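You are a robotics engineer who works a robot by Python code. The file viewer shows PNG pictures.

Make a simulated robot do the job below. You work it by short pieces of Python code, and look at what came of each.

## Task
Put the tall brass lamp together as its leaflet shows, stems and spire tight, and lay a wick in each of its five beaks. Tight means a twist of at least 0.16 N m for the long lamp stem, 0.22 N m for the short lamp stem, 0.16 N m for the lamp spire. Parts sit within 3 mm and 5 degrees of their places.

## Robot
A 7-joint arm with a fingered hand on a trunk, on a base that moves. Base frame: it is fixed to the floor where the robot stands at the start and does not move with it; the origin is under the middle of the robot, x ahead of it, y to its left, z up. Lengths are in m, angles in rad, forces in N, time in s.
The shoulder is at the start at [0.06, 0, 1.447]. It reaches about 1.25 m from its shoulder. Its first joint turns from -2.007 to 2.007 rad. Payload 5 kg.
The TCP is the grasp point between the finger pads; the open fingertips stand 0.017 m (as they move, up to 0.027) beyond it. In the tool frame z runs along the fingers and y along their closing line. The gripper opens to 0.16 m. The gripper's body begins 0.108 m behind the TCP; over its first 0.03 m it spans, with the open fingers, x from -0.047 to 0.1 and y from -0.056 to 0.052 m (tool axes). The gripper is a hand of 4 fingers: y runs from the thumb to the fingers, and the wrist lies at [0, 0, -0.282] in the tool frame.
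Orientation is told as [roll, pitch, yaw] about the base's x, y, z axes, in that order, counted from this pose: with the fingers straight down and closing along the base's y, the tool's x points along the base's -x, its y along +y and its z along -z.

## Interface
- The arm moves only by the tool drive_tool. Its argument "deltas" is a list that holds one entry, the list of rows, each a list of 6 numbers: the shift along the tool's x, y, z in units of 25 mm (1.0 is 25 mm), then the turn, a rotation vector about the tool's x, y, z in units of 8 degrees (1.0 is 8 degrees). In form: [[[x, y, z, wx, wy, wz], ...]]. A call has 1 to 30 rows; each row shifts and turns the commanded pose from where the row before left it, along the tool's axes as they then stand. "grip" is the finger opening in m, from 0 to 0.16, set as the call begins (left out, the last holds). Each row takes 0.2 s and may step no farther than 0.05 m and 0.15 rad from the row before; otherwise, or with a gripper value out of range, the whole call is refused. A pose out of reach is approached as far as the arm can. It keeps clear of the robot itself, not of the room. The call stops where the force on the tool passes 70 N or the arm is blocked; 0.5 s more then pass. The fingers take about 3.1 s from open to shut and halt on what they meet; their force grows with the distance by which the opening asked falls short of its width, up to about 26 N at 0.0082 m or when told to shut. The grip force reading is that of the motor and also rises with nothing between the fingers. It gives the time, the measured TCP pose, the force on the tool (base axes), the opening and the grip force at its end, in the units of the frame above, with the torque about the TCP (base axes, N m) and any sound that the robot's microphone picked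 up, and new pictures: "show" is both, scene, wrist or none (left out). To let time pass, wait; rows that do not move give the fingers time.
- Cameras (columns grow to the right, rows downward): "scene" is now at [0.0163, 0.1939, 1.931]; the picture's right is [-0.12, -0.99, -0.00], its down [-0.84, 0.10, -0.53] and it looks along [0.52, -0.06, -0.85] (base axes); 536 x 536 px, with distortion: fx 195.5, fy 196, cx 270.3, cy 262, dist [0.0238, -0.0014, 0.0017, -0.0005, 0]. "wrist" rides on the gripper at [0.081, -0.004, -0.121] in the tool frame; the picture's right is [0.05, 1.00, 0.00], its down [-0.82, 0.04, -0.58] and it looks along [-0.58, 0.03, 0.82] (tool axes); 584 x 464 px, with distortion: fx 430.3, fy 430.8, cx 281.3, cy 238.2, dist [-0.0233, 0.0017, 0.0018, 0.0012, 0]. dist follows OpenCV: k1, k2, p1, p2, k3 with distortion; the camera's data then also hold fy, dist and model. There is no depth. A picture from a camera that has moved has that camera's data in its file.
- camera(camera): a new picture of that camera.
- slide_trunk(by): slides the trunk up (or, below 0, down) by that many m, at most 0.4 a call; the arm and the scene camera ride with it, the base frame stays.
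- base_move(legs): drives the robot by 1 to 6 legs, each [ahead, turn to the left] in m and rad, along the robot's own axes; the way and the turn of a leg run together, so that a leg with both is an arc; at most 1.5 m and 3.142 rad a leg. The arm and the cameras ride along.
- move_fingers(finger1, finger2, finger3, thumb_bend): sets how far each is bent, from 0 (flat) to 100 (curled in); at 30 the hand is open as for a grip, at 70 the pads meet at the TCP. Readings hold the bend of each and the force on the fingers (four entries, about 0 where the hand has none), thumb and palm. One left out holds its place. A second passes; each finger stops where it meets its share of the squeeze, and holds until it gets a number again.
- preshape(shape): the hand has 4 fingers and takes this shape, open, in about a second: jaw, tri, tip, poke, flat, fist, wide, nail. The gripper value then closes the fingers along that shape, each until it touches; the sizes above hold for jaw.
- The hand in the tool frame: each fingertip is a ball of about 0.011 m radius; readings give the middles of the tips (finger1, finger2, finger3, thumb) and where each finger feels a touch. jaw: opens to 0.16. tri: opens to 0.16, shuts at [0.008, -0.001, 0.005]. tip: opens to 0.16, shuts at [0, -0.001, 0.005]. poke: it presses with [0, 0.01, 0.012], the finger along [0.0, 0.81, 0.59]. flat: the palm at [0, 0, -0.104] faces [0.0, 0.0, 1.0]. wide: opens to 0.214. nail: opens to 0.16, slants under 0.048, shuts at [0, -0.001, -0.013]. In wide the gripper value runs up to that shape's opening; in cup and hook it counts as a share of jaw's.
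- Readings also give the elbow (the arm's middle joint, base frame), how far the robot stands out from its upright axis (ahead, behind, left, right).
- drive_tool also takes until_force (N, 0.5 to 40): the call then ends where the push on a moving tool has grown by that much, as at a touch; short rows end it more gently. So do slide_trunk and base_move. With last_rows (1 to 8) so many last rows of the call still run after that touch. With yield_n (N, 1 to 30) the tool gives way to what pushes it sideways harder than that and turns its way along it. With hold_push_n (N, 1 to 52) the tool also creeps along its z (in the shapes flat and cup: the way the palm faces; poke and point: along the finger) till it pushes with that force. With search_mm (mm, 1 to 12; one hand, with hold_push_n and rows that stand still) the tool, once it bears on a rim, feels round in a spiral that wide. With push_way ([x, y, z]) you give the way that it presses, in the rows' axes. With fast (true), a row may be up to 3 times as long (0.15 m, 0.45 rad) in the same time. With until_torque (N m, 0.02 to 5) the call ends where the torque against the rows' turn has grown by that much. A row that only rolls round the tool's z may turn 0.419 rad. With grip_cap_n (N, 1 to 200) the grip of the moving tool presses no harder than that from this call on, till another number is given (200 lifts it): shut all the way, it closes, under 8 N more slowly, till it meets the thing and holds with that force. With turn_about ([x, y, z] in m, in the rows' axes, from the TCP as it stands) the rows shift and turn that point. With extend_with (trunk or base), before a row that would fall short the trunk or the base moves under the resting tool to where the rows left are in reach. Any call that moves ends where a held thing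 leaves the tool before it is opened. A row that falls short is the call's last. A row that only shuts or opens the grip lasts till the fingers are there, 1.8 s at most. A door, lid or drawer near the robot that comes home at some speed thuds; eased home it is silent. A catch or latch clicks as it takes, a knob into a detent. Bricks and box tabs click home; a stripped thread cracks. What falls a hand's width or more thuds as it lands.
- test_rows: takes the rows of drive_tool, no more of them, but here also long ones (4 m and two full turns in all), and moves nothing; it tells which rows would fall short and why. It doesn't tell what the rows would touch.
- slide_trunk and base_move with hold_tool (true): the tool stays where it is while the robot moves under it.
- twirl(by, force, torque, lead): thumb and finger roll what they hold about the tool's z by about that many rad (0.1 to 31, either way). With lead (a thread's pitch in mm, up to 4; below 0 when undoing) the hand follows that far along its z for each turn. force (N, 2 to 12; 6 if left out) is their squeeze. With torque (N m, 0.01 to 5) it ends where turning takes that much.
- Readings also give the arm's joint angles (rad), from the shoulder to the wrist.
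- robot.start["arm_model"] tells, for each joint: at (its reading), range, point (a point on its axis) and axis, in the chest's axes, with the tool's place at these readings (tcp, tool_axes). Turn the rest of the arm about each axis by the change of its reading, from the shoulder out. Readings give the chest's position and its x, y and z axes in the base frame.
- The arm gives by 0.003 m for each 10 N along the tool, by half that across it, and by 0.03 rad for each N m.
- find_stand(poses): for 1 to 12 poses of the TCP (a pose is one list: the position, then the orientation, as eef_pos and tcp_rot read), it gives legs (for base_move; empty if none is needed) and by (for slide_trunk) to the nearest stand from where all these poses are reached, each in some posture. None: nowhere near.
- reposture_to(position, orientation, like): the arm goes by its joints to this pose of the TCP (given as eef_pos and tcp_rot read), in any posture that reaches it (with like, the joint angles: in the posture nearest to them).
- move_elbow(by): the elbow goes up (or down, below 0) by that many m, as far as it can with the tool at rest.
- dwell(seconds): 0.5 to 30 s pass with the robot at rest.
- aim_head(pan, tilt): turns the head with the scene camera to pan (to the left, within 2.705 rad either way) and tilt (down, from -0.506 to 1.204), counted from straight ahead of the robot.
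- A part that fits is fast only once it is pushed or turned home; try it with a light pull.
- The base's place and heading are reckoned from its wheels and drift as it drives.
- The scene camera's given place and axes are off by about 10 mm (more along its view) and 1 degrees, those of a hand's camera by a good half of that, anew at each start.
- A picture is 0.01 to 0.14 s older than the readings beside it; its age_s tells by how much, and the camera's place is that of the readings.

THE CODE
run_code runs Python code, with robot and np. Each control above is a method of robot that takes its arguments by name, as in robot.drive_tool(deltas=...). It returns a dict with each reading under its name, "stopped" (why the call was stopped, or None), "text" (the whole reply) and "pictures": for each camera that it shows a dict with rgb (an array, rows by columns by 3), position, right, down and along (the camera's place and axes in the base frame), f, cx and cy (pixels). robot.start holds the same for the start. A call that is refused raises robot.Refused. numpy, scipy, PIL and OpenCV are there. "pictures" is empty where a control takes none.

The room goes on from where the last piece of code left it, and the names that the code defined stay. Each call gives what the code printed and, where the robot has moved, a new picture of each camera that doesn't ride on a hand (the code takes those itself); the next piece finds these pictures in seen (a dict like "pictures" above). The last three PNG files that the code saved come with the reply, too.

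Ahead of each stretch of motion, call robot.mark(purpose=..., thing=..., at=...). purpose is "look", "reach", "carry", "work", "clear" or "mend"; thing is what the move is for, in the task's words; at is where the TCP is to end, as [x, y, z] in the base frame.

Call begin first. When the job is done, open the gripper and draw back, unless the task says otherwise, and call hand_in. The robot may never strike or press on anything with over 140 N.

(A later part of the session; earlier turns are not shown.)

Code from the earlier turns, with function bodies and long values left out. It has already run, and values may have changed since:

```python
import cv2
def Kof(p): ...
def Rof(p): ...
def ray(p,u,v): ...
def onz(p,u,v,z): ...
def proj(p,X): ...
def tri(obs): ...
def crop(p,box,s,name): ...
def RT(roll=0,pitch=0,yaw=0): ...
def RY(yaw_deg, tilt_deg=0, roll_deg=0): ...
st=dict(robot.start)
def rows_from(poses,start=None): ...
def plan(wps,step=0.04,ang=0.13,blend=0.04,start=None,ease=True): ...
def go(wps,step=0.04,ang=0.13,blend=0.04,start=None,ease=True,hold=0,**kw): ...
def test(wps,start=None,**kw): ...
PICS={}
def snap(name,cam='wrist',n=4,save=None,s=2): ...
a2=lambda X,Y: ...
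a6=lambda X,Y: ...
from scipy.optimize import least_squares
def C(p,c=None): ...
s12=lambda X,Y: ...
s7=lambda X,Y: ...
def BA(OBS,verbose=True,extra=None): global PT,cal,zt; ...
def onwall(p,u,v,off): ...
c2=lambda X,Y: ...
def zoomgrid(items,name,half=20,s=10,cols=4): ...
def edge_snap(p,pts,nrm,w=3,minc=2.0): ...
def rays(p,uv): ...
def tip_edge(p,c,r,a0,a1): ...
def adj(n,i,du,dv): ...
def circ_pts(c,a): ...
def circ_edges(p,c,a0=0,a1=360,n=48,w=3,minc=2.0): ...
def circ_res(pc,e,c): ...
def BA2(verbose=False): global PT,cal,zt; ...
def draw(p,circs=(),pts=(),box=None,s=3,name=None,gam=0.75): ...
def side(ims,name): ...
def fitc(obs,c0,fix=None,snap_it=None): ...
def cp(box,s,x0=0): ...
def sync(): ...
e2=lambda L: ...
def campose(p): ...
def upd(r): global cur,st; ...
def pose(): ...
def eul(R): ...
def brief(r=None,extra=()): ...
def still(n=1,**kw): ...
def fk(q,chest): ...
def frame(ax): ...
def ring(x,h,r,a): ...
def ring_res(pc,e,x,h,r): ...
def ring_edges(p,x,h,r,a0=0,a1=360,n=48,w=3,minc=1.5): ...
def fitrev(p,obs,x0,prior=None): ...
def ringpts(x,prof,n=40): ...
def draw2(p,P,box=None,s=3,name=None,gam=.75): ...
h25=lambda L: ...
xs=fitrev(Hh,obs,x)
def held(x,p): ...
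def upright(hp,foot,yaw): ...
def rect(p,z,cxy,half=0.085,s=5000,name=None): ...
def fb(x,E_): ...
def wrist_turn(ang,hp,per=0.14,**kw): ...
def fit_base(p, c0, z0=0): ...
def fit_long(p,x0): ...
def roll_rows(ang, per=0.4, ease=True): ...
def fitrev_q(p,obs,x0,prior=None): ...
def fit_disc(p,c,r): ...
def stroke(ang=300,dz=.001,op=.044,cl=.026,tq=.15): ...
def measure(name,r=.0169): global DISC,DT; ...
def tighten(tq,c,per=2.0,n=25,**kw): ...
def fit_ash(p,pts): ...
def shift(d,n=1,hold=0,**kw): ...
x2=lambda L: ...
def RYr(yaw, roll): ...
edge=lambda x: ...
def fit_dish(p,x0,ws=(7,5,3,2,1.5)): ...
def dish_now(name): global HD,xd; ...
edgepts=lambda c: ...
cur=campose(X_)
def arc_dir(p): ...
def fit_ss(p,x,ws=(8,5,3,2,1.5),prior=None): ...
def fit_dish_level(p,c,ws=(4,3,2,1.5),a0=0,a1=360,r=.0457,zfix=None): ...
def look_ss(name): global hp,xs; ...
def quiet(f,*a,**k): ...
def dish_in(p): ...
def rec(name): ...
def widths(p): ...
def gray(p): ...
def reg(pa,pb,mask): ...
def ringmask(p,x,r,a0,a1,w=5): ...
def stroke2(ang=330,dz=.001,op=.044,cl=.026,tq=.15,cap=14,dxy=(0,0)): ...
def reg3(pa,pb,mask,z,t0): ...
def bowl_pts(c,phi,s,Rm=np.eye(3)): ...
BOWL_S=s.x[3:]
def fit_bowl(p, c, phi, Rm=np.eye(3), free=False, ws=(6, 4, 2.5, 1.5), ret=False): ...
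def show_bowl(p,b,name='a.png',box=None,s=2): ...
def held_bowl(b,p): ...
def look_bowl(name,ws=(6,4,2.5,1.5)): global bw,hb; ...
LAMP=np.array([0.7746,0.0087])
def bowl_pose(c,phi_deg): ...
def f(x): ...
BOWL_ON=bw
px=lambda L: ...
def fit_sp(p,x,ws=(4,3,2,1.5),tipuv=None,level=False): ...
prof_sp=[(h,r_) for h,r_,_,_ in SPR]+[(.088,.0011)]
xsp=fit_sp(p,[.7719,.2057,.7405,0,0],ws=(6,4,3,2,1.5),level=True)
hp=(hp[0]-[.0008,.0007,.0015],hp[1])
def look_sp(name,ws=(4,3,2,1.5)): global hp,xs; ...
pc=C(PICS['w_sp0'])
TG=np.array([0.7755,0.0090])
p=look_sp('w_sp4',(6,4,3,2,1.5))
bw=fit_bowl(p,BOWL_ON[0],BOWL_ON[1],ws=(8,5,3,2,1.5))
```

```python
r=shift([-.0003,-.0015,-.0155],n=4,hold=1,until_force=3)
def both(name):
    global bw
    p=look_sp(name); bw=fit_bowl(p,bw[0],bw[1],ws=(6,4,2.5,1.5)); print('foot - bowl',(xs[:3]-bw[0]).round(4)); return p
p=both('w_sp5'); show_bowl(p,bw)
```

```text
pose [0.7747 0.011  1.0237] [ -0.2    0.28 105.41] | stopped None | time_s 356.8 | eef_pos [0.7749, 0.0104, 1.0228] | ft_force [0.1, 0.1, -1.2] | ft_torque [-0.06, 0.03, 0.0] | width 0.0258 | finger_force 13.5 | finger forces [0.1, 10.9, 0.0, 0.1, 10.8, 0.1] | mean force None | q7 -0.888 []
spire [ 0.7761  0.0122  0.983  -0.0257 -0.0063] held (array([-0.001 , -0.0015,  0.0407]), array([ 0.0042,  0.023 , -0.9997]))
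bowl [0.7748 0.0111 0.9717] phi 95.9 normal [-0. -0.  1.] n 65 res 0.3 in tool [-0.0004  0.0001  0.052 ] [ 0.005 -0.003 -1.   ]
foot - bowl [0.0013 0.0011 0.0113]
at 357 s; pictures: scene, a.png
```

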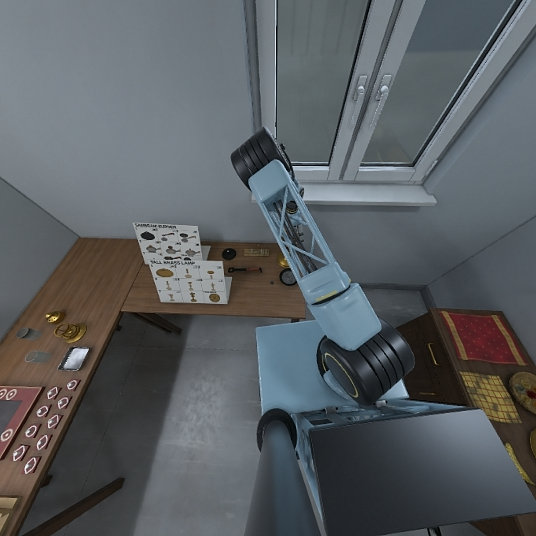

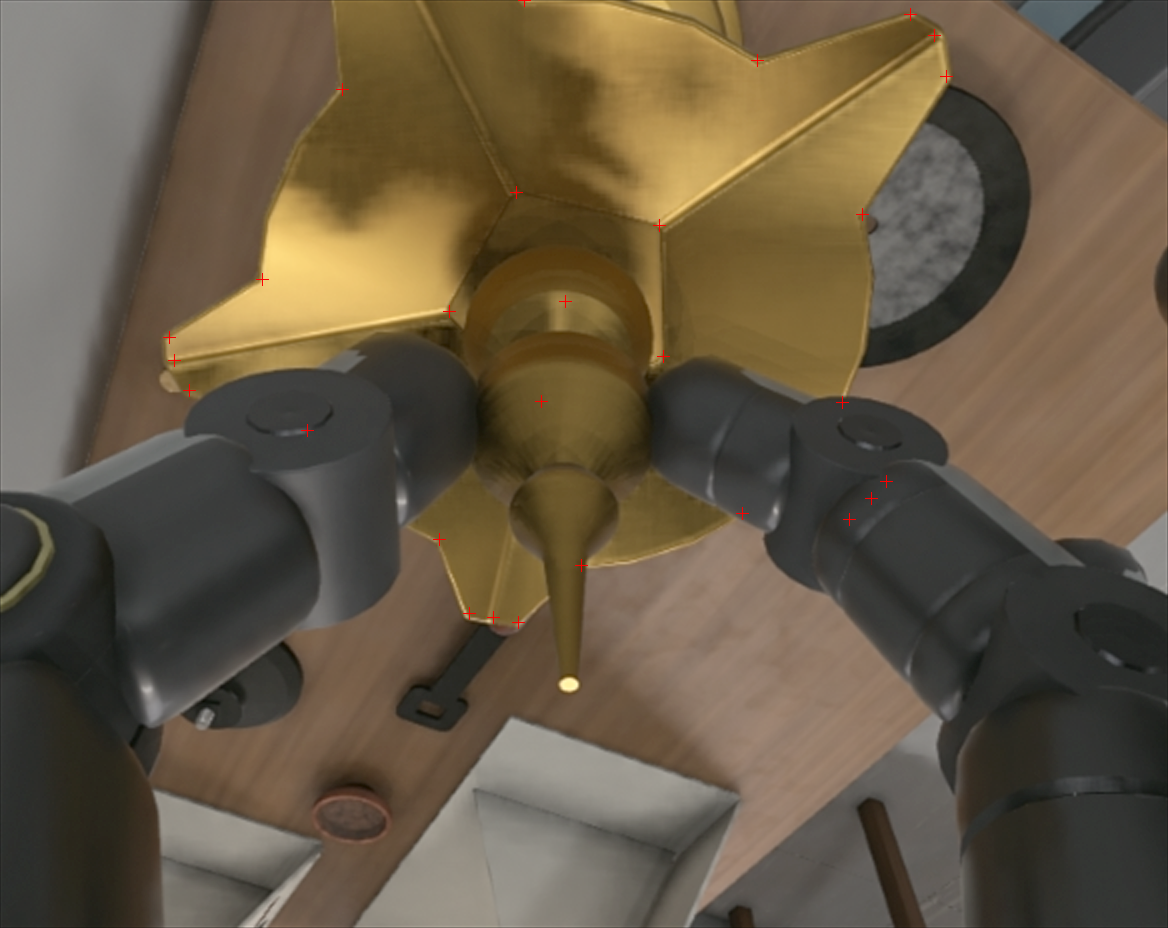

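```python
R=cur[1]; v=(R.T@np.array([-.0012,-.0013,-.0005])/.025).tolist()
r=upd(robot.drive_tool(deltas=[[v+[0.,0.,0.]]+[[0,0,.0013/.025,0,0,0]]*8],until_force=3)); brief(extra=('finger forces','touch'))
p=both('w_sp6'); show_bowl(p,bw)
```

```text
pose [0.7745 0.0079 1.0234] [ -0.09   0.37 105.32] | stopped stopped in row 4: the force on the tool changed by as much as was asked; the commanded pose now lies on the row's line, as far along as the tool got | time_s 358.1 | eef_pos [0.7735, 0.0079, 1.0229] | ft_force [1.1, 0.3, -2.2] | ft_torque [-0.01, 0.03, 0.01] | width 0.0257 | finger_force 14.0 | finger forces [0.1, 10.7, 0.0, 0.0, 10.9, 0.0] | touch [None, [-0.0001, 0.0141, 0.0063], None, [0.0001, -0.0149, 0.0042]] | q7 -0.892 []
spire [ 0.7759  0.0092  0.9825 -0.0296 -0.0071] held (array([-0.0011, -0.0016,  0.0408]), array([ 0.0055,  0.0289, -0.9996]))
bowl [0.7756 0.0098 0.9731] phi 95.9 normal [ 0. -0.  1.] n 61 res 0.21 in tool [-0.0019 -0.0016  0.0503] [ 0.007 -0.002 -1.   ]
foot - bowl [ 0.0003 -0.0006  0.0094]
at 358 s; pictures: scene, a.png
```

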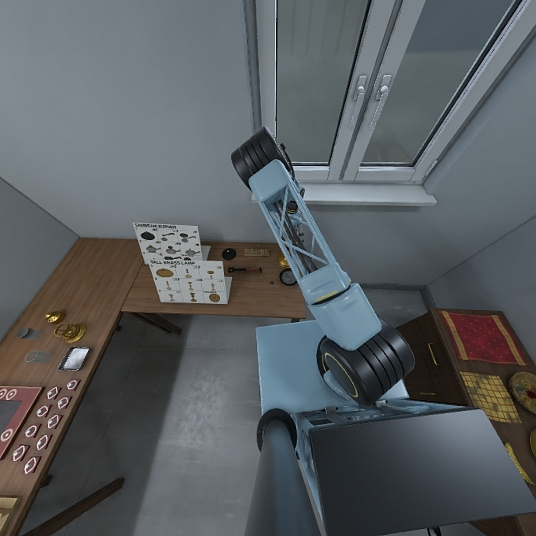

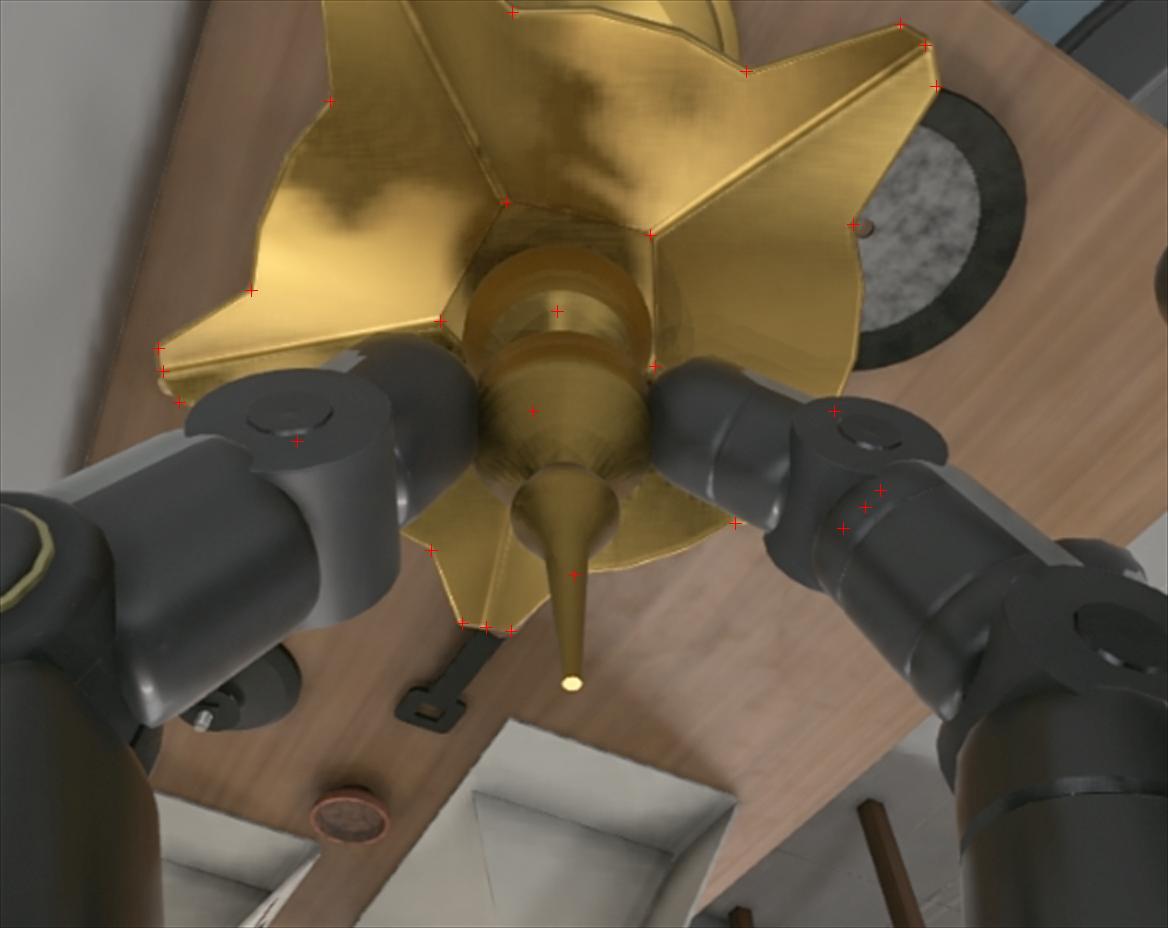

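```python
r=upd(robot.drive_tool(deltas=[[[0.]*6]*8],hold_push_n=2)); brief(extra=('finger forces','touch','mean force'))
p=both('w_sp7'); show_bowl(p,bw)
```

```text
pose [0.7749 0.0072 1.0211] [ -0.12   0.35 105.28] | stopped None | time_s 359.8 | eef_pos [0.7737, 0.0068, 1.0207] | ft_force [1.3, -2.8, -0.1] | ft_torque [-0.03, 0.05, 0.03] | width 0.0251 | finger_force 14.0 | finger forces [0.0, 11.6, 0.1, 0.0, 11.9, 0.1] | touch [None, [0.0, 0.0146, 0.007], None, [0.0002, -0.0159, 0.0046]] | mean force [0.98, -1.86, -1.24] | q7 -0.894 []
spire [ 0.7758  0.0085  0.9803  0.0004 -0.0171] held (array([-0.0013, -0.0011,  0.0408]), array([ 0.0226,  0.0021, -0.9997]))
bowl [0.7755 0.0108 0.9734] phi 95.9 normal [-0. -0.  1.] n 64 res 0.29 in tool [-0.0037 -0.0014  0.0477] [ 0.006 -0.002 -1.   ]
foot - bowl [ 0.0003 -0.0024  0.007 ]
at 360 s; pictures: scene, a.png
```

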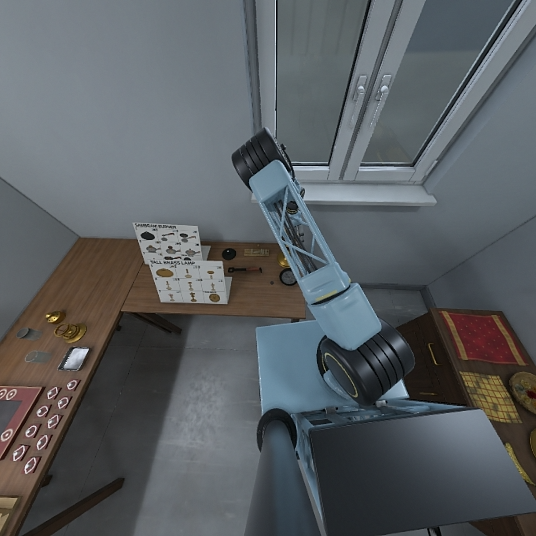

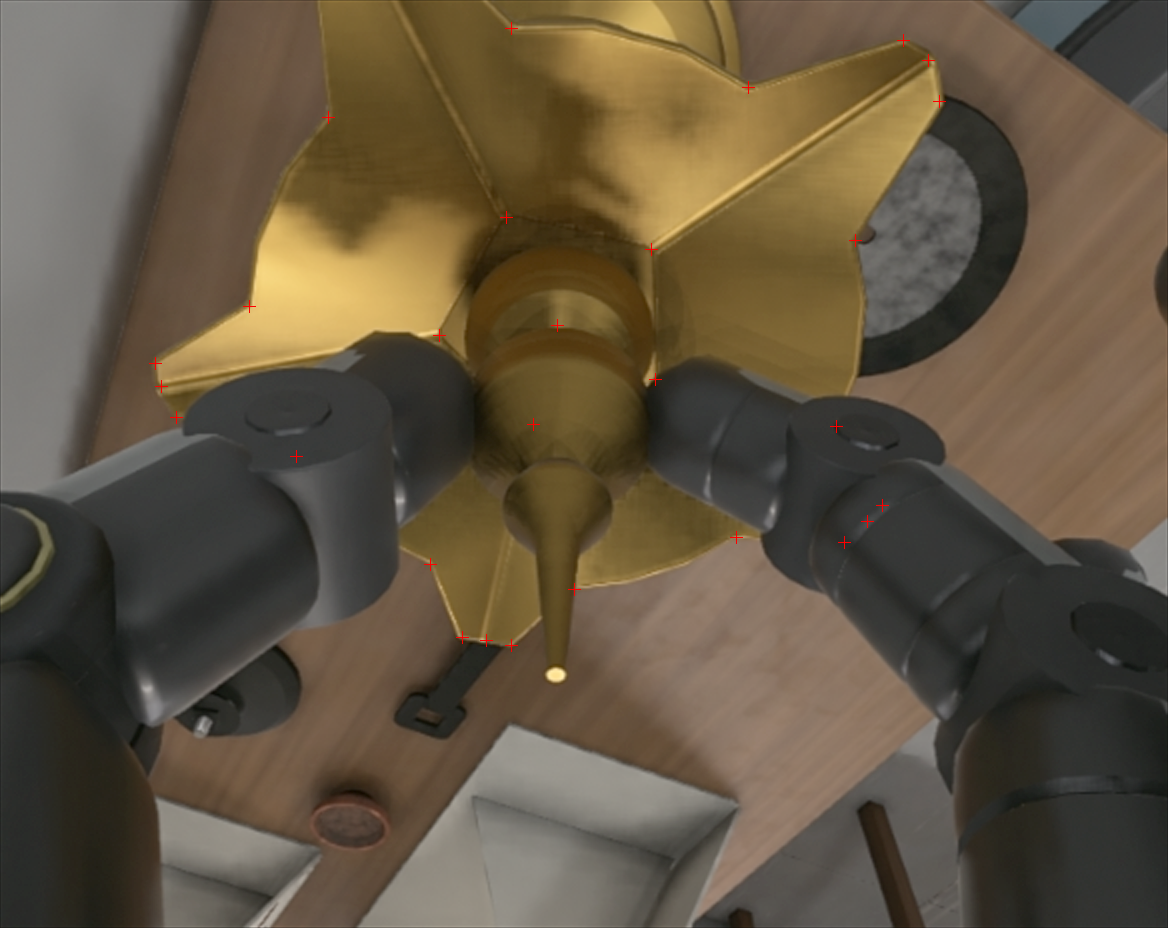

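```python
ims=[]
for k in ('w_sp6','w_sp7'):
    p=PICS[k]; x=quiet(fit_sp,p,xs if k=='w_sp7' else [0.7759,0.0092,0.9825,-0.0296,-0.0071]); b=quiet(fit_bowl,p,bw[0],bw[1],ws=(4,2.5,1.5),free=True)
    print(k,x.round(4),b[0].round(4),b[2][:,2].round(4))
    P=bowl_pts(b[0],b[1],BOWL_S,b[2])
    ims.append(draw2(p,np.vstack([ringpts(x,prof_sp),P['pent']]),(205,90,355,355),4.5,gam=.6))
side(ims,'a.png')
```

```text
w_sp6 [ 0.7759  0.0092  0.9825 -0.0296 -0.0071] [0.7759 0.0097 0.9734] [-0.0247 -0.0089  0.9997]
w_sp7 [ 0.7757  0.0084  0.9805  0.0014 -0.0183] [0.7759 0.0105 0.9742] [-0.0383 -0.0088  0.9992]
at 360 s; pictures: a.png
```

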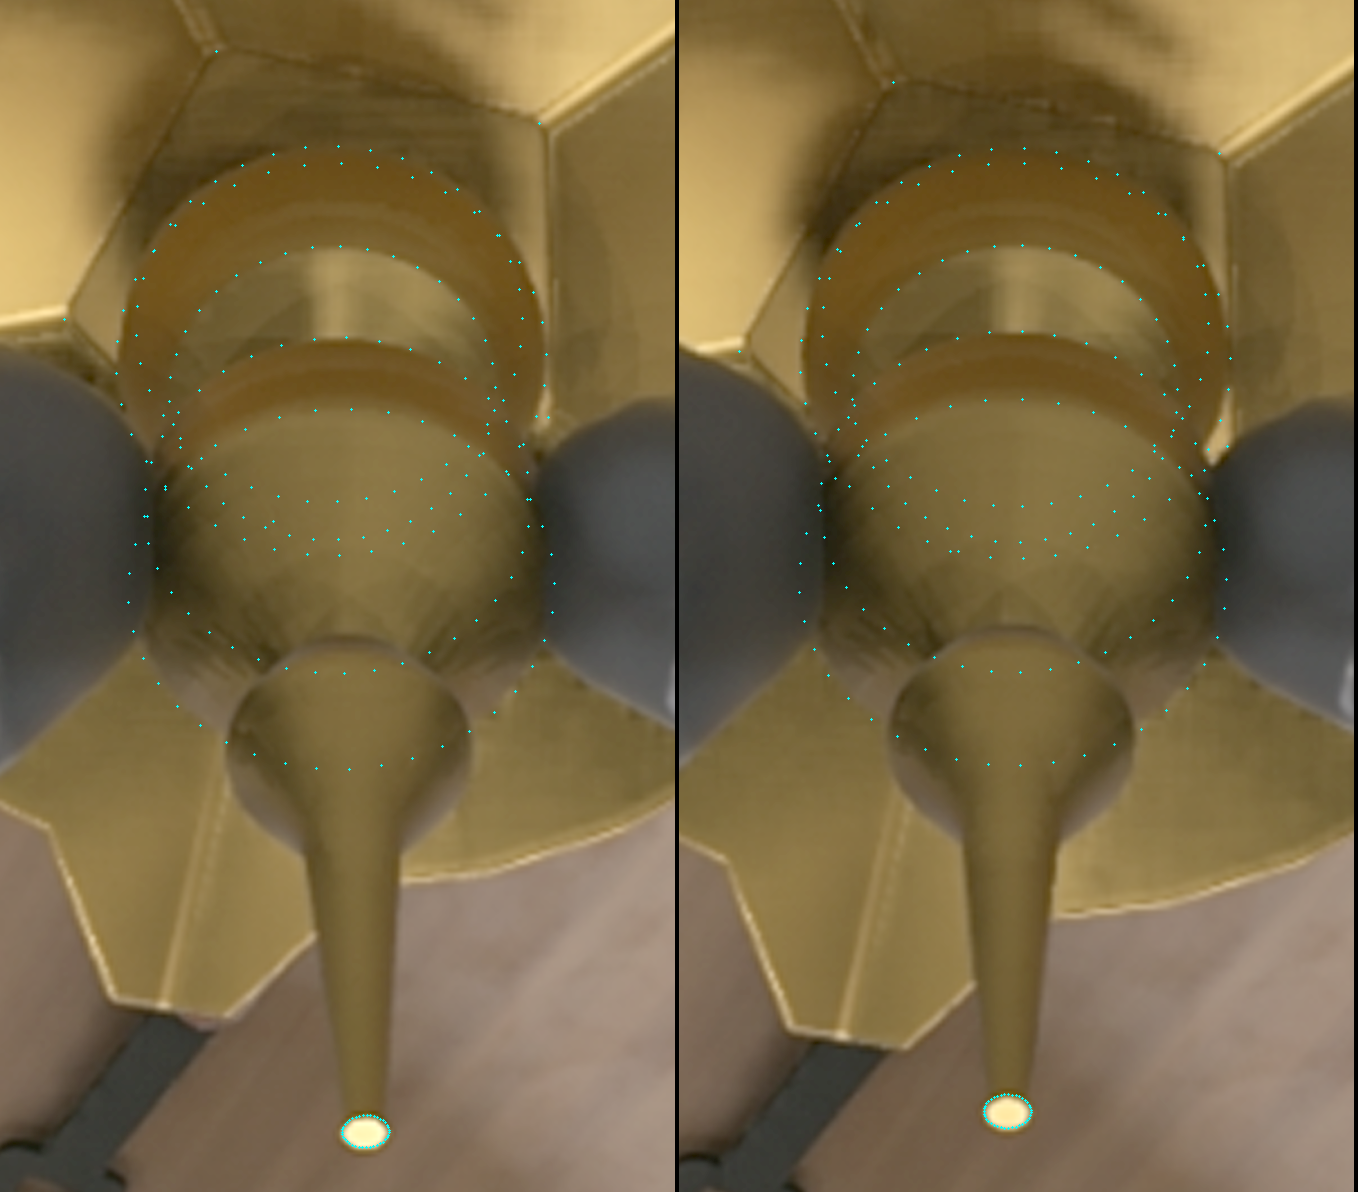

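```python
robot.mark(purpose='work',thing='lamp spire',at=[0.775,0.008,1.014])
r=upd(robot.drive_tool(deltas=[roll_rows(np.radians(225),per=.28)],hold_push_n=4,until_torque=.12)); brief(extra=('finger forces','touch'))
p=both('w_sp8'); show_bowl(p,bw)
```

```text
pose [0.7746 0.0097 1.02  ] [   0.48    0.2  -119.98] | stopped None | time_s 364.2 | eef_pos [0.7751, 0.0095, 1.0189] | ft_force [5.5, 3.1, 2.6] | ft_torque [-0.02, -0.04, 0.03] | width 0.0256 | finger_force 13.4 | finger forces [0.0, 14.2, 0.0, 0.0, 10.4, 0.0] | touch [None, [0.0003, 0.0147, 0.0059], None, [0.0, -0.0141, 0.0045]] | q7 2.827 []
spire [0.7745 0.0087 0.9784 0.006  0.0024] held (array([-0.001 ,  0.0001,  0.0415]), array([ 0.0086,  0.0124, -0.9999]))
bowl [0.774  0.0075 0.9728] phi 95.4 normal [-0. -0.  1.] n 79 res 0.58 in tool [-0.0024  0.0002  0.0471] [ 0.003  0.008 -1.   ]
foot - bowl [0.0005 0.0012 0.0056]
at 364 s; pictures: scene, a.png
```

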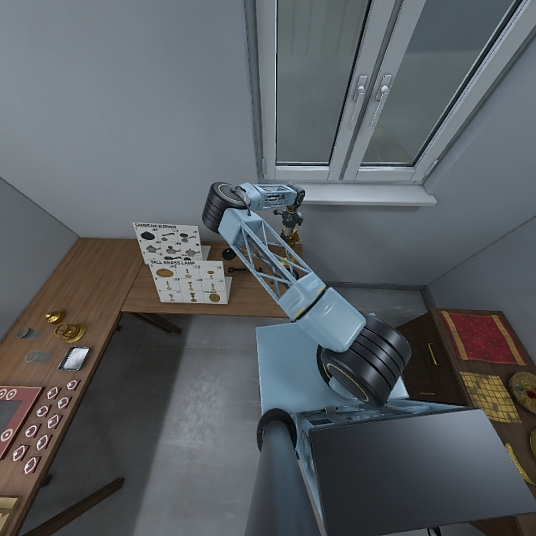

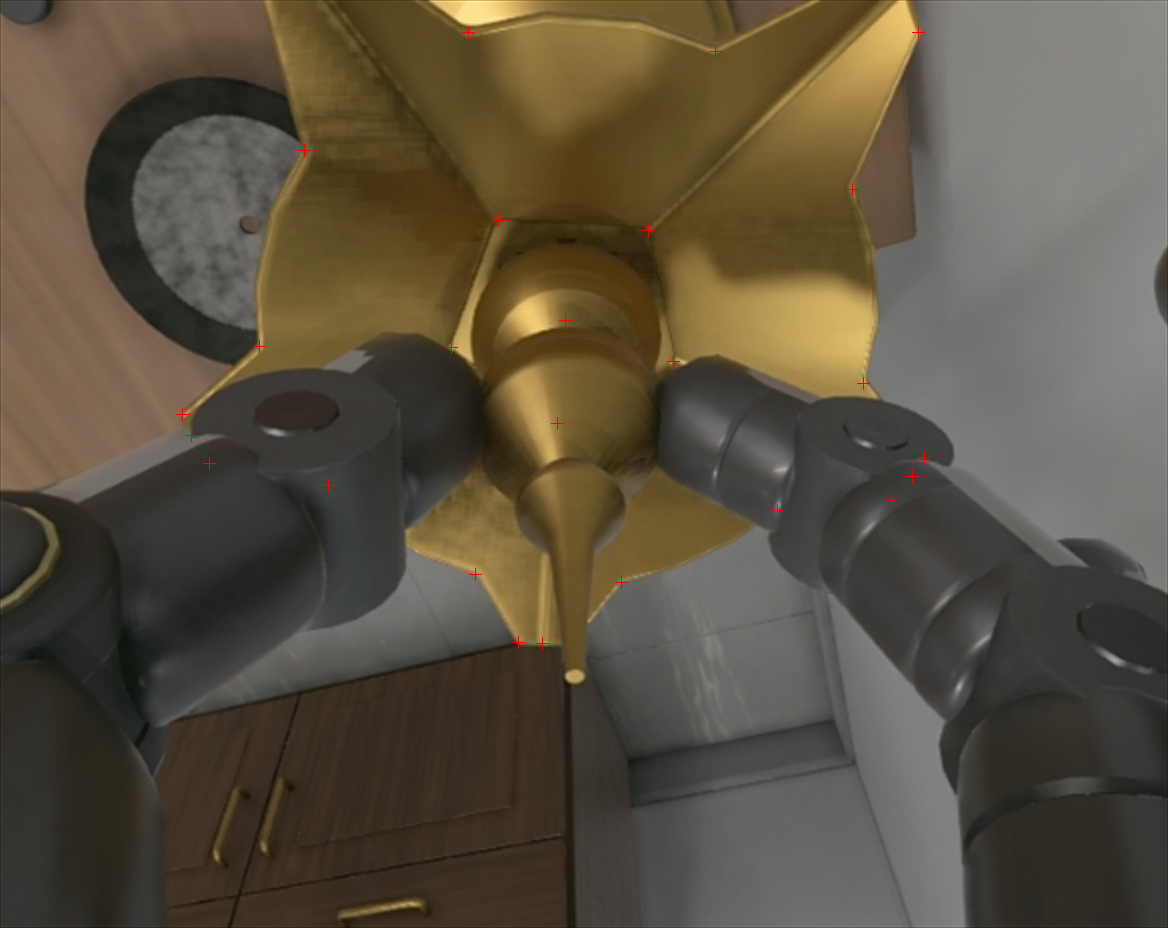

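```python
SPX=xs.copy()
def meas_sp(name,ws=(7,4,3,2,1.5)):
    global SPX,hp,bw
    p=snap(name); tp,R=campose(p)
    look=-R[:,0]; g=np.r_[LAMP+.0013*look[:2],SPX[2],0,0]
    x=quiet(fit_sp,p,g,ws=ws,level=True); SPX=x; hp=held(x,p)
    b=quiet(fit_bowl,p,np.r_[LAMP+.0015*look[:2],.9722],bw[1],ws=(7,4,2.5,1.5)); bw=b
    print(name,'foot',x[:3].round(4),'in tool',hp[0].round(4),'bowl',b[0].round(4),np.degrees(b[1]).round(1),'gap',round(x[2]-b[0][2],4)); return p
LAMP=np.array([0.7752,0.0092])
def back(ang=228,op=.040):
    r=upd(robot.drive_tool(deltas=[[[0.]*6]+roll_rows(-np.radians(ang))],grip=op,grip_cap_n=9)); brief(); return r
def fwd(ang=228,cl=.021,tq=.09,zt=.0405):
    d=hp[0]-np.array([-.0011,-.0006,zt]); assert np.abs(d).max()<.006
    r=upd(robot.drive_tool(deltas=[[list(d/.025)+[0,0,0],[0.]*6]+roll_rows(np.radians(ang))],grip=cl,until_torque=tq)); brief(extra=('finger forces',)); return r
r=back(); p=meas_sp('w_sp9'); t=draw2(p,ringpts(SPX,prof_sp),None,2,'a.png')
```

```text
pose [0.7737 0.0084 1.0179] [ -0.1    0.29 108.77] | stopped None | time_s 369.2 | eef_pos [0.7718, 0.0094, 1.0167] | ft_force [-0.3, 0.3, -0.2] | ft_torque [-0.02, 0.0, 0.0] | width 0.041 | finger_force 0.0 | q7 -0.908 []
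w_sp9 foot [0.7751 0.0075 0.9795] in tool [ 0.0011 -0.001   0.0383] bowl [0.7747 0.0097 0.9732] 96.2 gap 0.0063
at 369 s; pictures: scene, a.png
```

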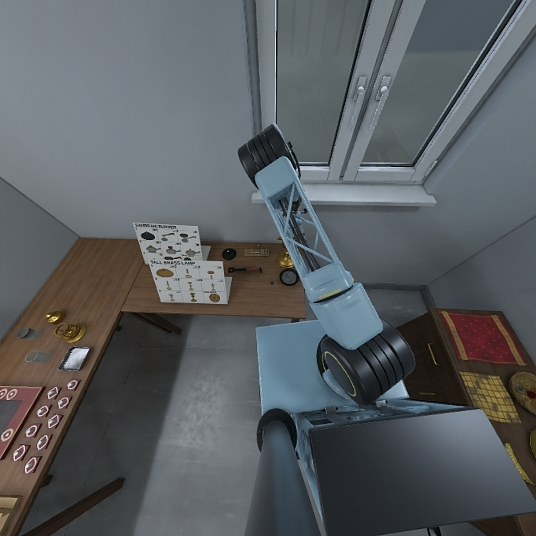

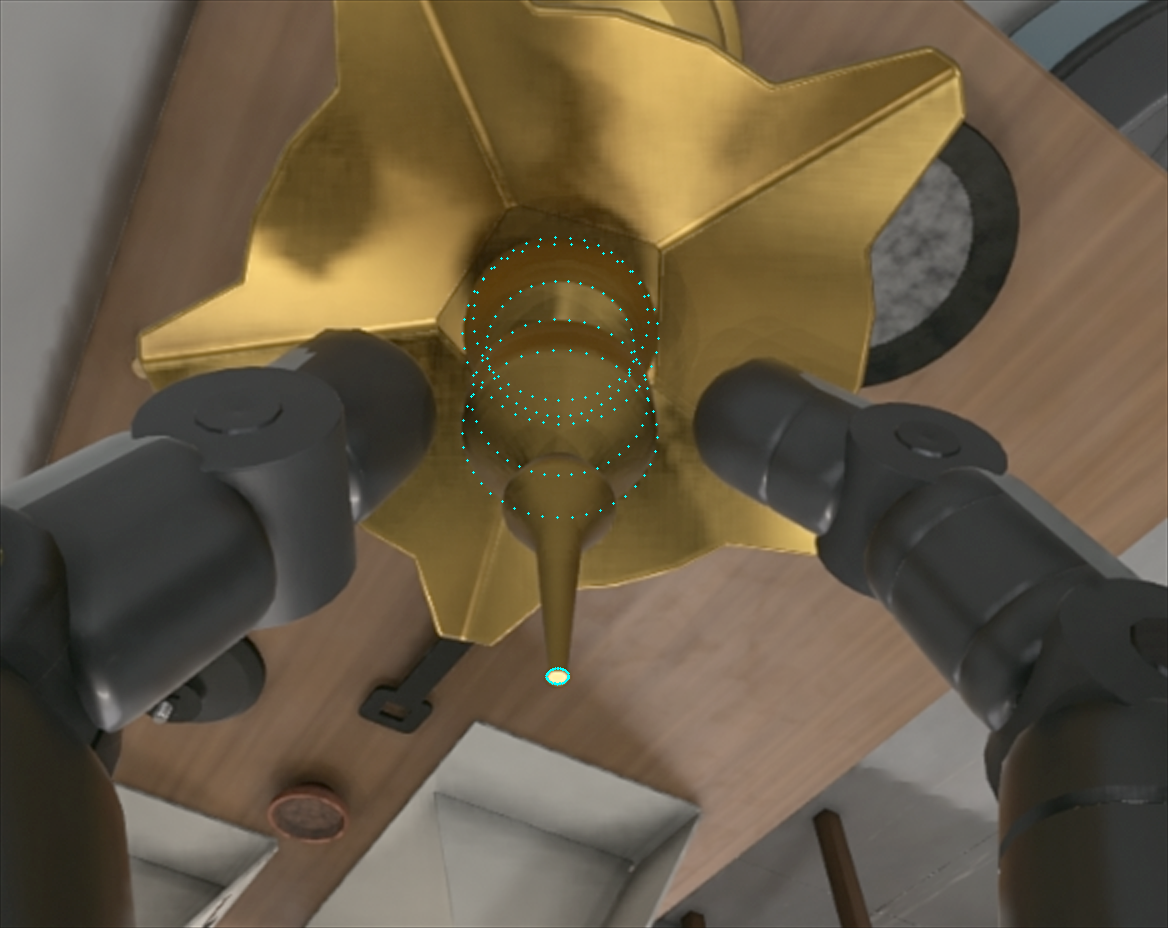

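```python
def back(ang=228,op=.040):
    r=upd(robot.drive_tool(deltas=[[[0.]*6]+roll_rows(-np.radians(ang))],grip=op,grip_cap_n=12)); brief(); return r
k_=10
def cycle(tq=.08):
    global k_
    r=fwd(tq=tq,cl=.020); 
    if r['stopped']: return False
    back(); meas_sp('w_sp%d'%k_); k_+=1; return True
for i in range(2):
    if not cycle(): break
p=snap('tmp'); t=draw2(p,ringpts(SPX,prof_sp),None,2,'a.png')
```

```text
pose [0.7749 0.0095 1.0209] [   0.45    0.12 -120.04] | stopped None | time_s 372.7 | eef_pos [0.7735, 0.009, 1.0202] | ft_force [0.6, 3.2, 0.3] | ft_torque [0.02, -0.03, 0.03] | width 0.025 | finger_force 9.3 | finger forces [0.1, 7.9, 0.0, 0.1, 8.8, 0.0] | q7 2.815 []
pose [0.7761 0.0069 1.0202] [ -0.08   0.16 108.53] | stopped None | time_s 376.8 | eef_pos [0.7753, 0.0079, 1.0212] | ft_force [0.1, 0.3, -0.3] | ft_torque [-0.01, 0.02, -0.04] | width 0.0398 | finger_force 0.0 | q7 -0.939 []
w_sp10 foot [0.7751 0.0108 0.9805] in tool [-0.0042 -0.0003  0.0397] bowl [0.7765 0.0101 0.9729] 96.0 gap 0.0076
pose [0.7731 0.0071 1.0214] [   0.41   -0.15 -120.11] | stopped None | time_s 380.3 | eef_pos [0.7731, 0.0083, 1.0213] | ft_force [-2.1, -7.8, -0.2] | ft_torque [-0.06, -0.05, 0.03] | width 0.025 | finger_force 11.9 | finger forces [0.0, 11.7, 0.0, 0.1, 9.8, 0.0] | q7 2.817 []
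pose [0.7733 0.0092 1.0234] [ -0.14   0.09 108.51] | stopped None | time_s 385.3 | eef_pos [0.7726, 0.011, 1.0219] | ft_force [-0.3, 0.3, 0.3] | ft_torque [0.0, 0.0, 0.02] | width 0.0399 | finger_force 0.0 | q7 -0.972 []
w_sp11 foot [0.7738 0.0103 0.9807] in tool [-0.001  -0.0007  0.0427] bowl [0.7747 0.0094 0.9746] 96.0 gap 0.0061
at 385 s; pictures: scene, a.png
```

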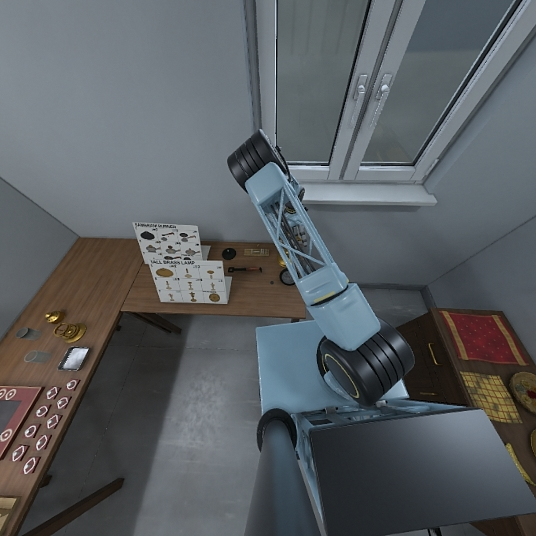

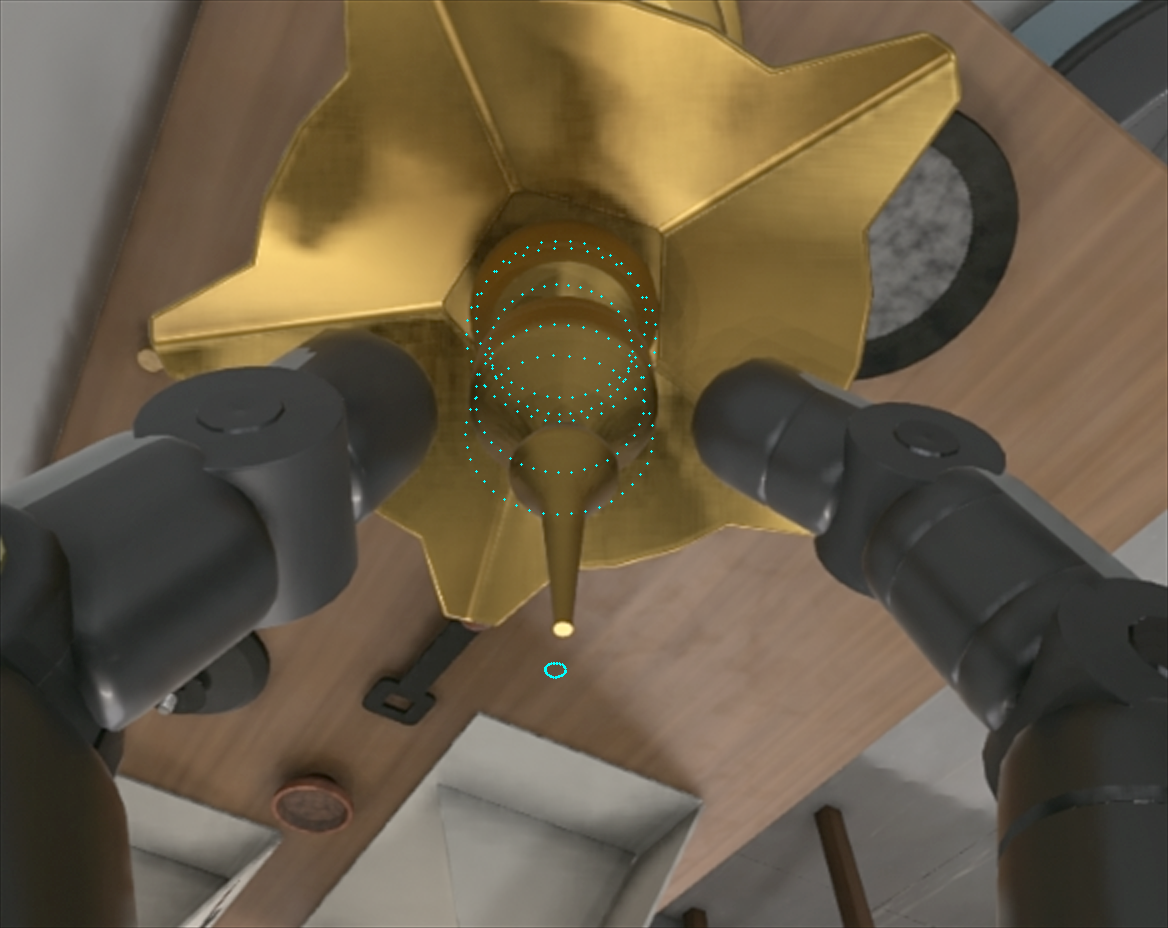

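```python
def tip_px(p,guess):
    G=cv2.GaussianBlur(p['rgb'].astype(np.float32).sum(2),(0,0),1.5); u,v=np.round(guess).astype(int)
    W=G[v-40:v+40,u-20:u+20]-cv2.GaussianBlur(G,(0,0),8)[v-40:v+40,u-20:u+20]; j,i=np.unravel_index(W.argmax(),W.shape)
    m=np.clip(W[j-7:j+8,i-7:i+8]-W.max()*.4,0,None); yy,xx=np.mgrid[-7:8,-7:8]
    return np.array([u-20+i+(m*xx).sum()/m.sum(),v-40+j+(m*yy).sum()/m.sum()])
def meas_sp(name,p=None):
    global SPX,hp,bw
    p=p or snap(name); tp,R=campose(p); look=-R[:,0]
    b=quiet(fit_bowl,p,np.r_[LAMP+.001*look[:2],.9732],bw[1],ws=(9,6,4,2.5,1.5)); bw=b
    g=b[0]-.002*look+[0,0,.005]
    t=tip_px(p,proj(C(p),(g+[0,0,.088])[None])[0])
    s=least_squares(lambda x:np.r_[proj(C(p),(g+x+[0,0,.088])[None])[0]-t,x[:2]/.0005,x[2]/.003],np.zeros(3),x_scale=.001); g=g+s.x
    x=quiet(fit_sp,p,np.r_[g,0,0],ws=(4,3,2,1.5),level=True); SPX=x; hp=held(x,p)
    print(name,'foot',x[:3].round(4),'in tool',hp[0].round(4),'bowl',b[0].round(4),np.degrees(b[1]).round(1),'foot-bowl',(x[:3]-b[0]).round(4),'tip err',(proj(C(p),(x[:3]+[0,0,.088])[None])[0]-t).round(1)); return p
ims=[]
for k in ('w_sp9','w_sp10','w_sp11'):
    p=meas_sp(k,PICS[k]); ims.append(draw2(p,ringpts(SPX,prof_sp),(215,80,345,355),3.5,gam=.6))
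side(ims,'a.png')
```

```text
w_sp9 foot [0.7751 0.0075 0.9795] in tool [ 0.0011 -0.001   0.0383] bowl [0.7747 0.0097 0.9732] 96.2 foot-bowl [ 0.0004 -0.0022  0.0063] tip err [-1.7  4.5]
w_sp10 foot [0.7768 0.0079 0.9782] in tool [-0.0009 -0.0009  0.042 ] bowl [0.7765 0.0101 0.9729] 96.0 foot-bowl [ 0.0003 -0.0022  0.0052] tip err [-2.   3.5]
w_sp11 foot [0.7747 0.0068 0.979 ] in tool [ 0.0026 -0.0005  0.0444] bowl [0.7747 0.0093 0.9746] 96.0 foot-bowl [ 0.     -0.0024  0.0043] tip err [-1.8  3. ]
at 385 s; pictures: a.png
```

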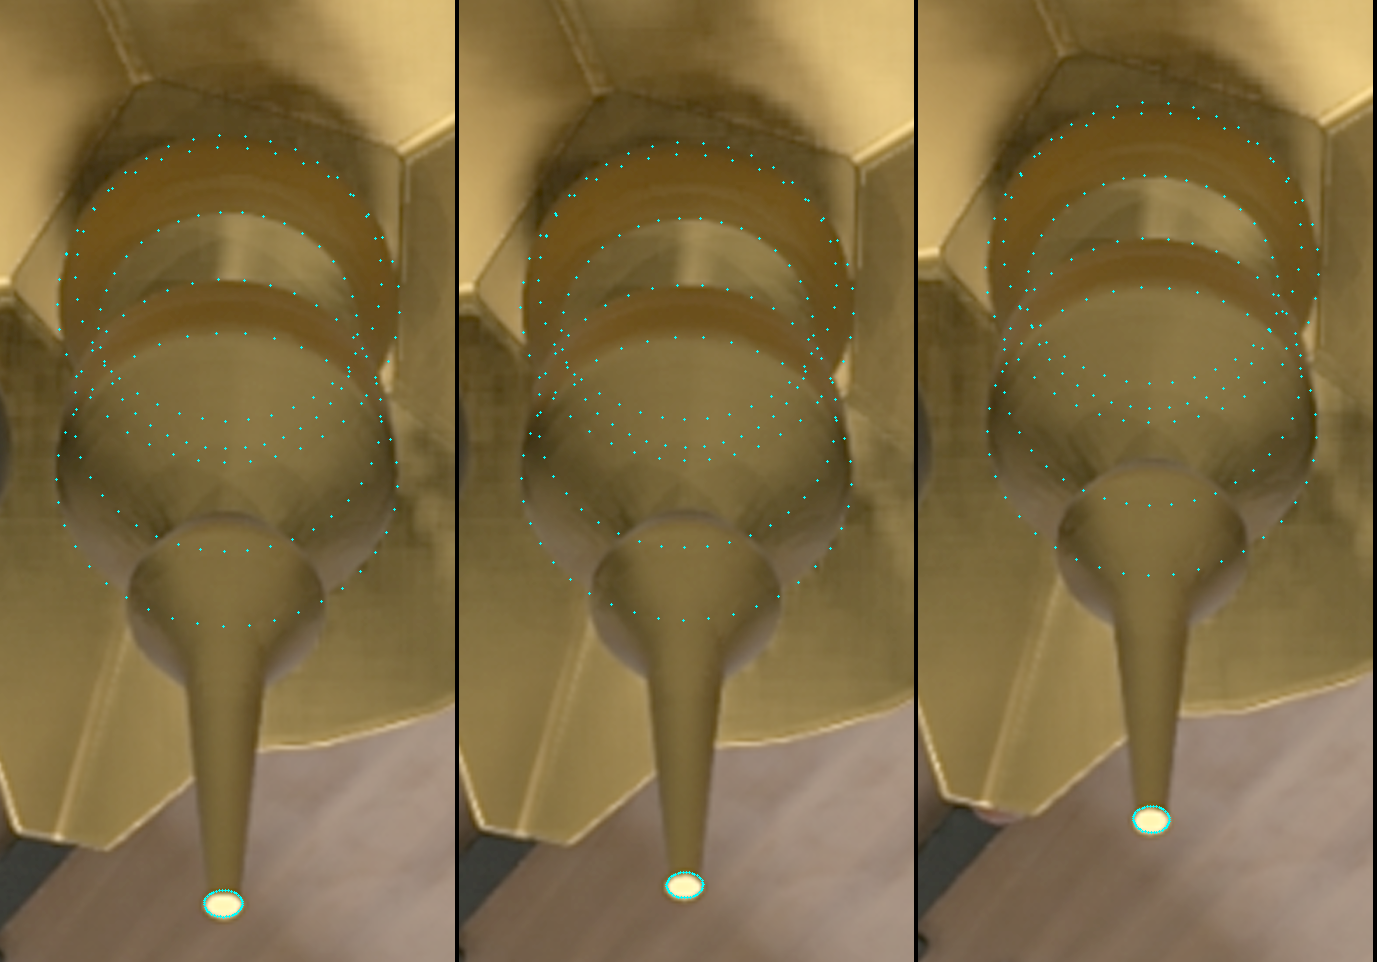

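```python
k_=12
for i in range(2):
    if not cycle(): break
p=snap('tmp'); t=draw2(p,ringpts(SPX,prof_sp),None,2,'a.png')
```

```text
pose [0.7769 0.0108 1.0169] [   0.08   -0.09 -119.9 ] | stopped None | time_s 388.7 | eef_pos [0.7761, 0.0119, 1.0163] | ft_force [3.8, 8.4, -0.4] | ft_torque [0.07, -0.01, -0.03] | width 0.0258 | finger_force 12.5 | finger forces [0.0, 10.4, 0.0, 0.0, 10.9, 0.0] | q7 2.82 []
pose [0.7765 0.0059 1.0177] [ -0.03   0.3  108.63] | stopped None | time_s 393.7 | eef_pos [0.7738, 0.006, 1.0176] | ft_force [-0.3, -0.1, -0.3] | ft_torque [0.0, 0.01, -0.01] | width 0.0408 | finger_force 0.1 | q7 -0.922 []
w_sp12 foot [0.7768 0.008  0.9776] in tool [-0.002  -0.0009  0.0401] bowl [0.7763 0.0102 0.9729] 96.0 foot-bowl [ 0.0005 -0.0023  0.0047] tip err [-2.8  4.6]
pose [0.7749 0.0092 1.0182] [   0.13   -0.06 -120.02] | stopped None | time_s 397.0 | eef_pos [0.7736, 0.0088, 1.0182] | ft_force [1.2, 2.8, 1.0] | ft_torque [0.03, 0.01, 0.02] | width 0.0245 | finger_force 12.2 | finger forces [0.0, 10.6, 0.1, 0.1, 10.7, 0.0] | q7 2.819 []
pose [0.7747 0.0065 1.018 ] [ -0.14   0.14 108.59] | stopped None | time_s 401.4 | eef_pos [0.7738, 0.0062, 1.0178] | ft_force [0.0, -0.3, -0.5] | ft_torque [-0.02, 0.02, 0.0] | width 0.0392 | finger_force 0.1 | q7 -0.97 []
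w_sp13 foot [0.7755 0.0078 0.9768] in tool [-0.0011 -0.001   0.0412] bowl [0.7752 0.0101 0.9731] 96.0 foot-bowl [ 0.0003 -0.0023  0.0037] tip err [-1.9  5.1]
at 401 s; pictures: scene, a.png
```

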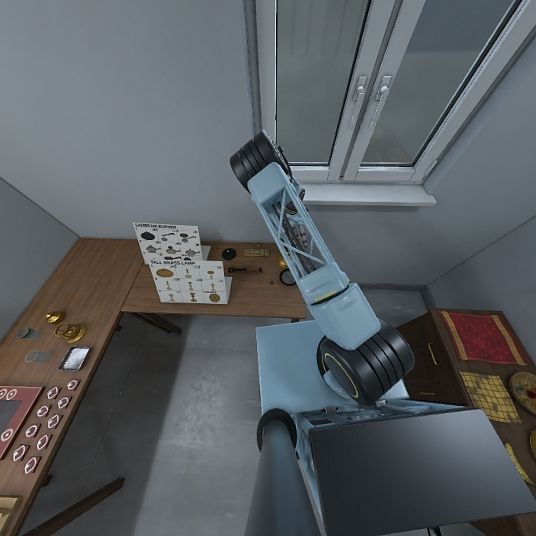

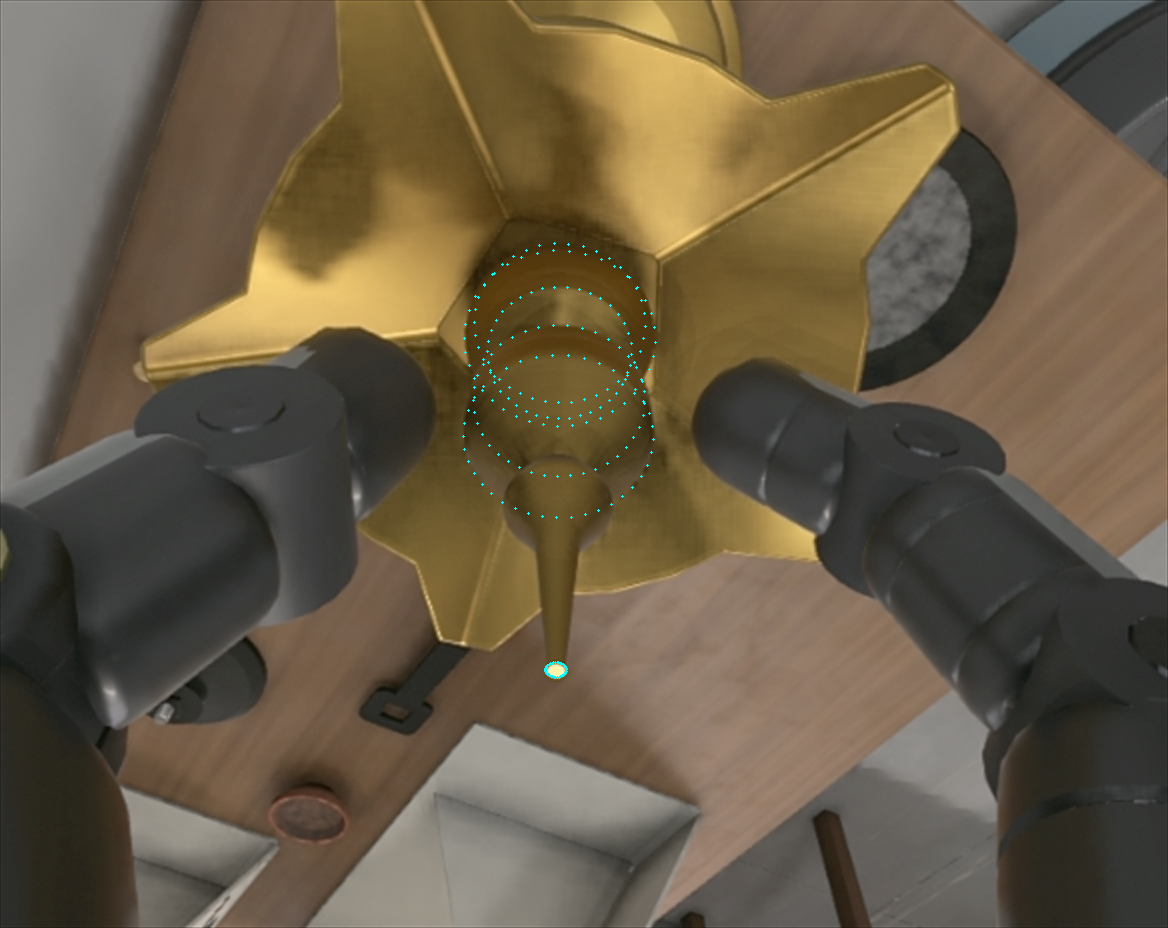

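```python
def fwd(ang=228,cl=.021,tq=.09,zt=.0405):
    d=(hp[0]-np.array([-.0004,-.0008,zt]))*[.45,.45,.6]; assert np.abs(d).max()<.004
    r=upd(robot.drive_tool(deltas=[[list(d/.025)+[0,0,0],[0.]*6]+roll_rows(np.radians(ang))],grip=cl,until_torque=tq)); brief(extra=('finger forces',)); return r
for i in range(2):
    if not cycle(): break
p=snap('tmp'); t=draw2(p,ringpts(SPX,prof_sp),None,2,'a.png')
```

```text
pose [0.7757 0.0073 1.0177] [   0.27   -0.22 -120.01] | stopped None | time_s 405.4 | eef_pos [0.774, 0.0098, 1.0158] | ft_force [0.9, 2.5, -0.2] | ft_torque [0.01, -0.04, 0.0] | width 0.0252 | finger_force 11.8 | finger forces [0.0, 9.9, 0.1, 0.1, 10.4, 0.1] | q7 2.822 []
pose [0.7744 0.0077 1.0176] [  0.2    0.21 108.5 ] | stopped None | time_s 409.9 | eef_pos [0.7732, 0.0081, 1.0172] | ft_force [-0.3, 0.6, -0.7] | ft_torque [0.02, 0.01, -0.03] | width 0.0388 | finger_force 0.0 | q7 -0.983 []
w_sp14 foot [0.7751 0.0082 0.9761] in tool [-0.0004 -0.001   0.0415] bowl [0.7747 0.0105 0.9725] 95.9 foot-bowl [ 0.0004 -0.0023  0.0035] tip err [-0.9  4.8]
pose [0.7729 0.0063 1.0163] [   0.44   -0.12 -119.61] | stopped None | time_s 414.1 | eef_pos [0.7729, 0.0054, 1.0157] | ft_force [-0.7, -1.0, 0.8] | ft_torque [-0.02, 0.0, 0.11] | width 0.0242 | finger_force 12.3 | finger forces [0.0, 10.0, 0.0, 0.0, 10.7, 0.0] | q7 2.81 []
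pose [0.7749 0.0072 1.0172] [ -0.16   0.25 108.67] | stopped None | time_s 418.4 | eef_pos [0.7746, 0.007, 1.0166] | ft_force [0.5, 0.1, 0.0] | ft_torque [0.05, 0.02, 0.02] | width 0.0391 | finger_force 0.0 | q7 -0.923 []
w_sp15 foot [0.7753 0.0081 0.9762] in tool [-0.0009 -0.0006  0.0411] bowl [0.7749 0.0103 0.9738] 95.1 foot-bowl [ 0.0004 -0.0022  0.0024] tip err [-1.9  3.5]
at 418 s; pictures: scene, a.png
```

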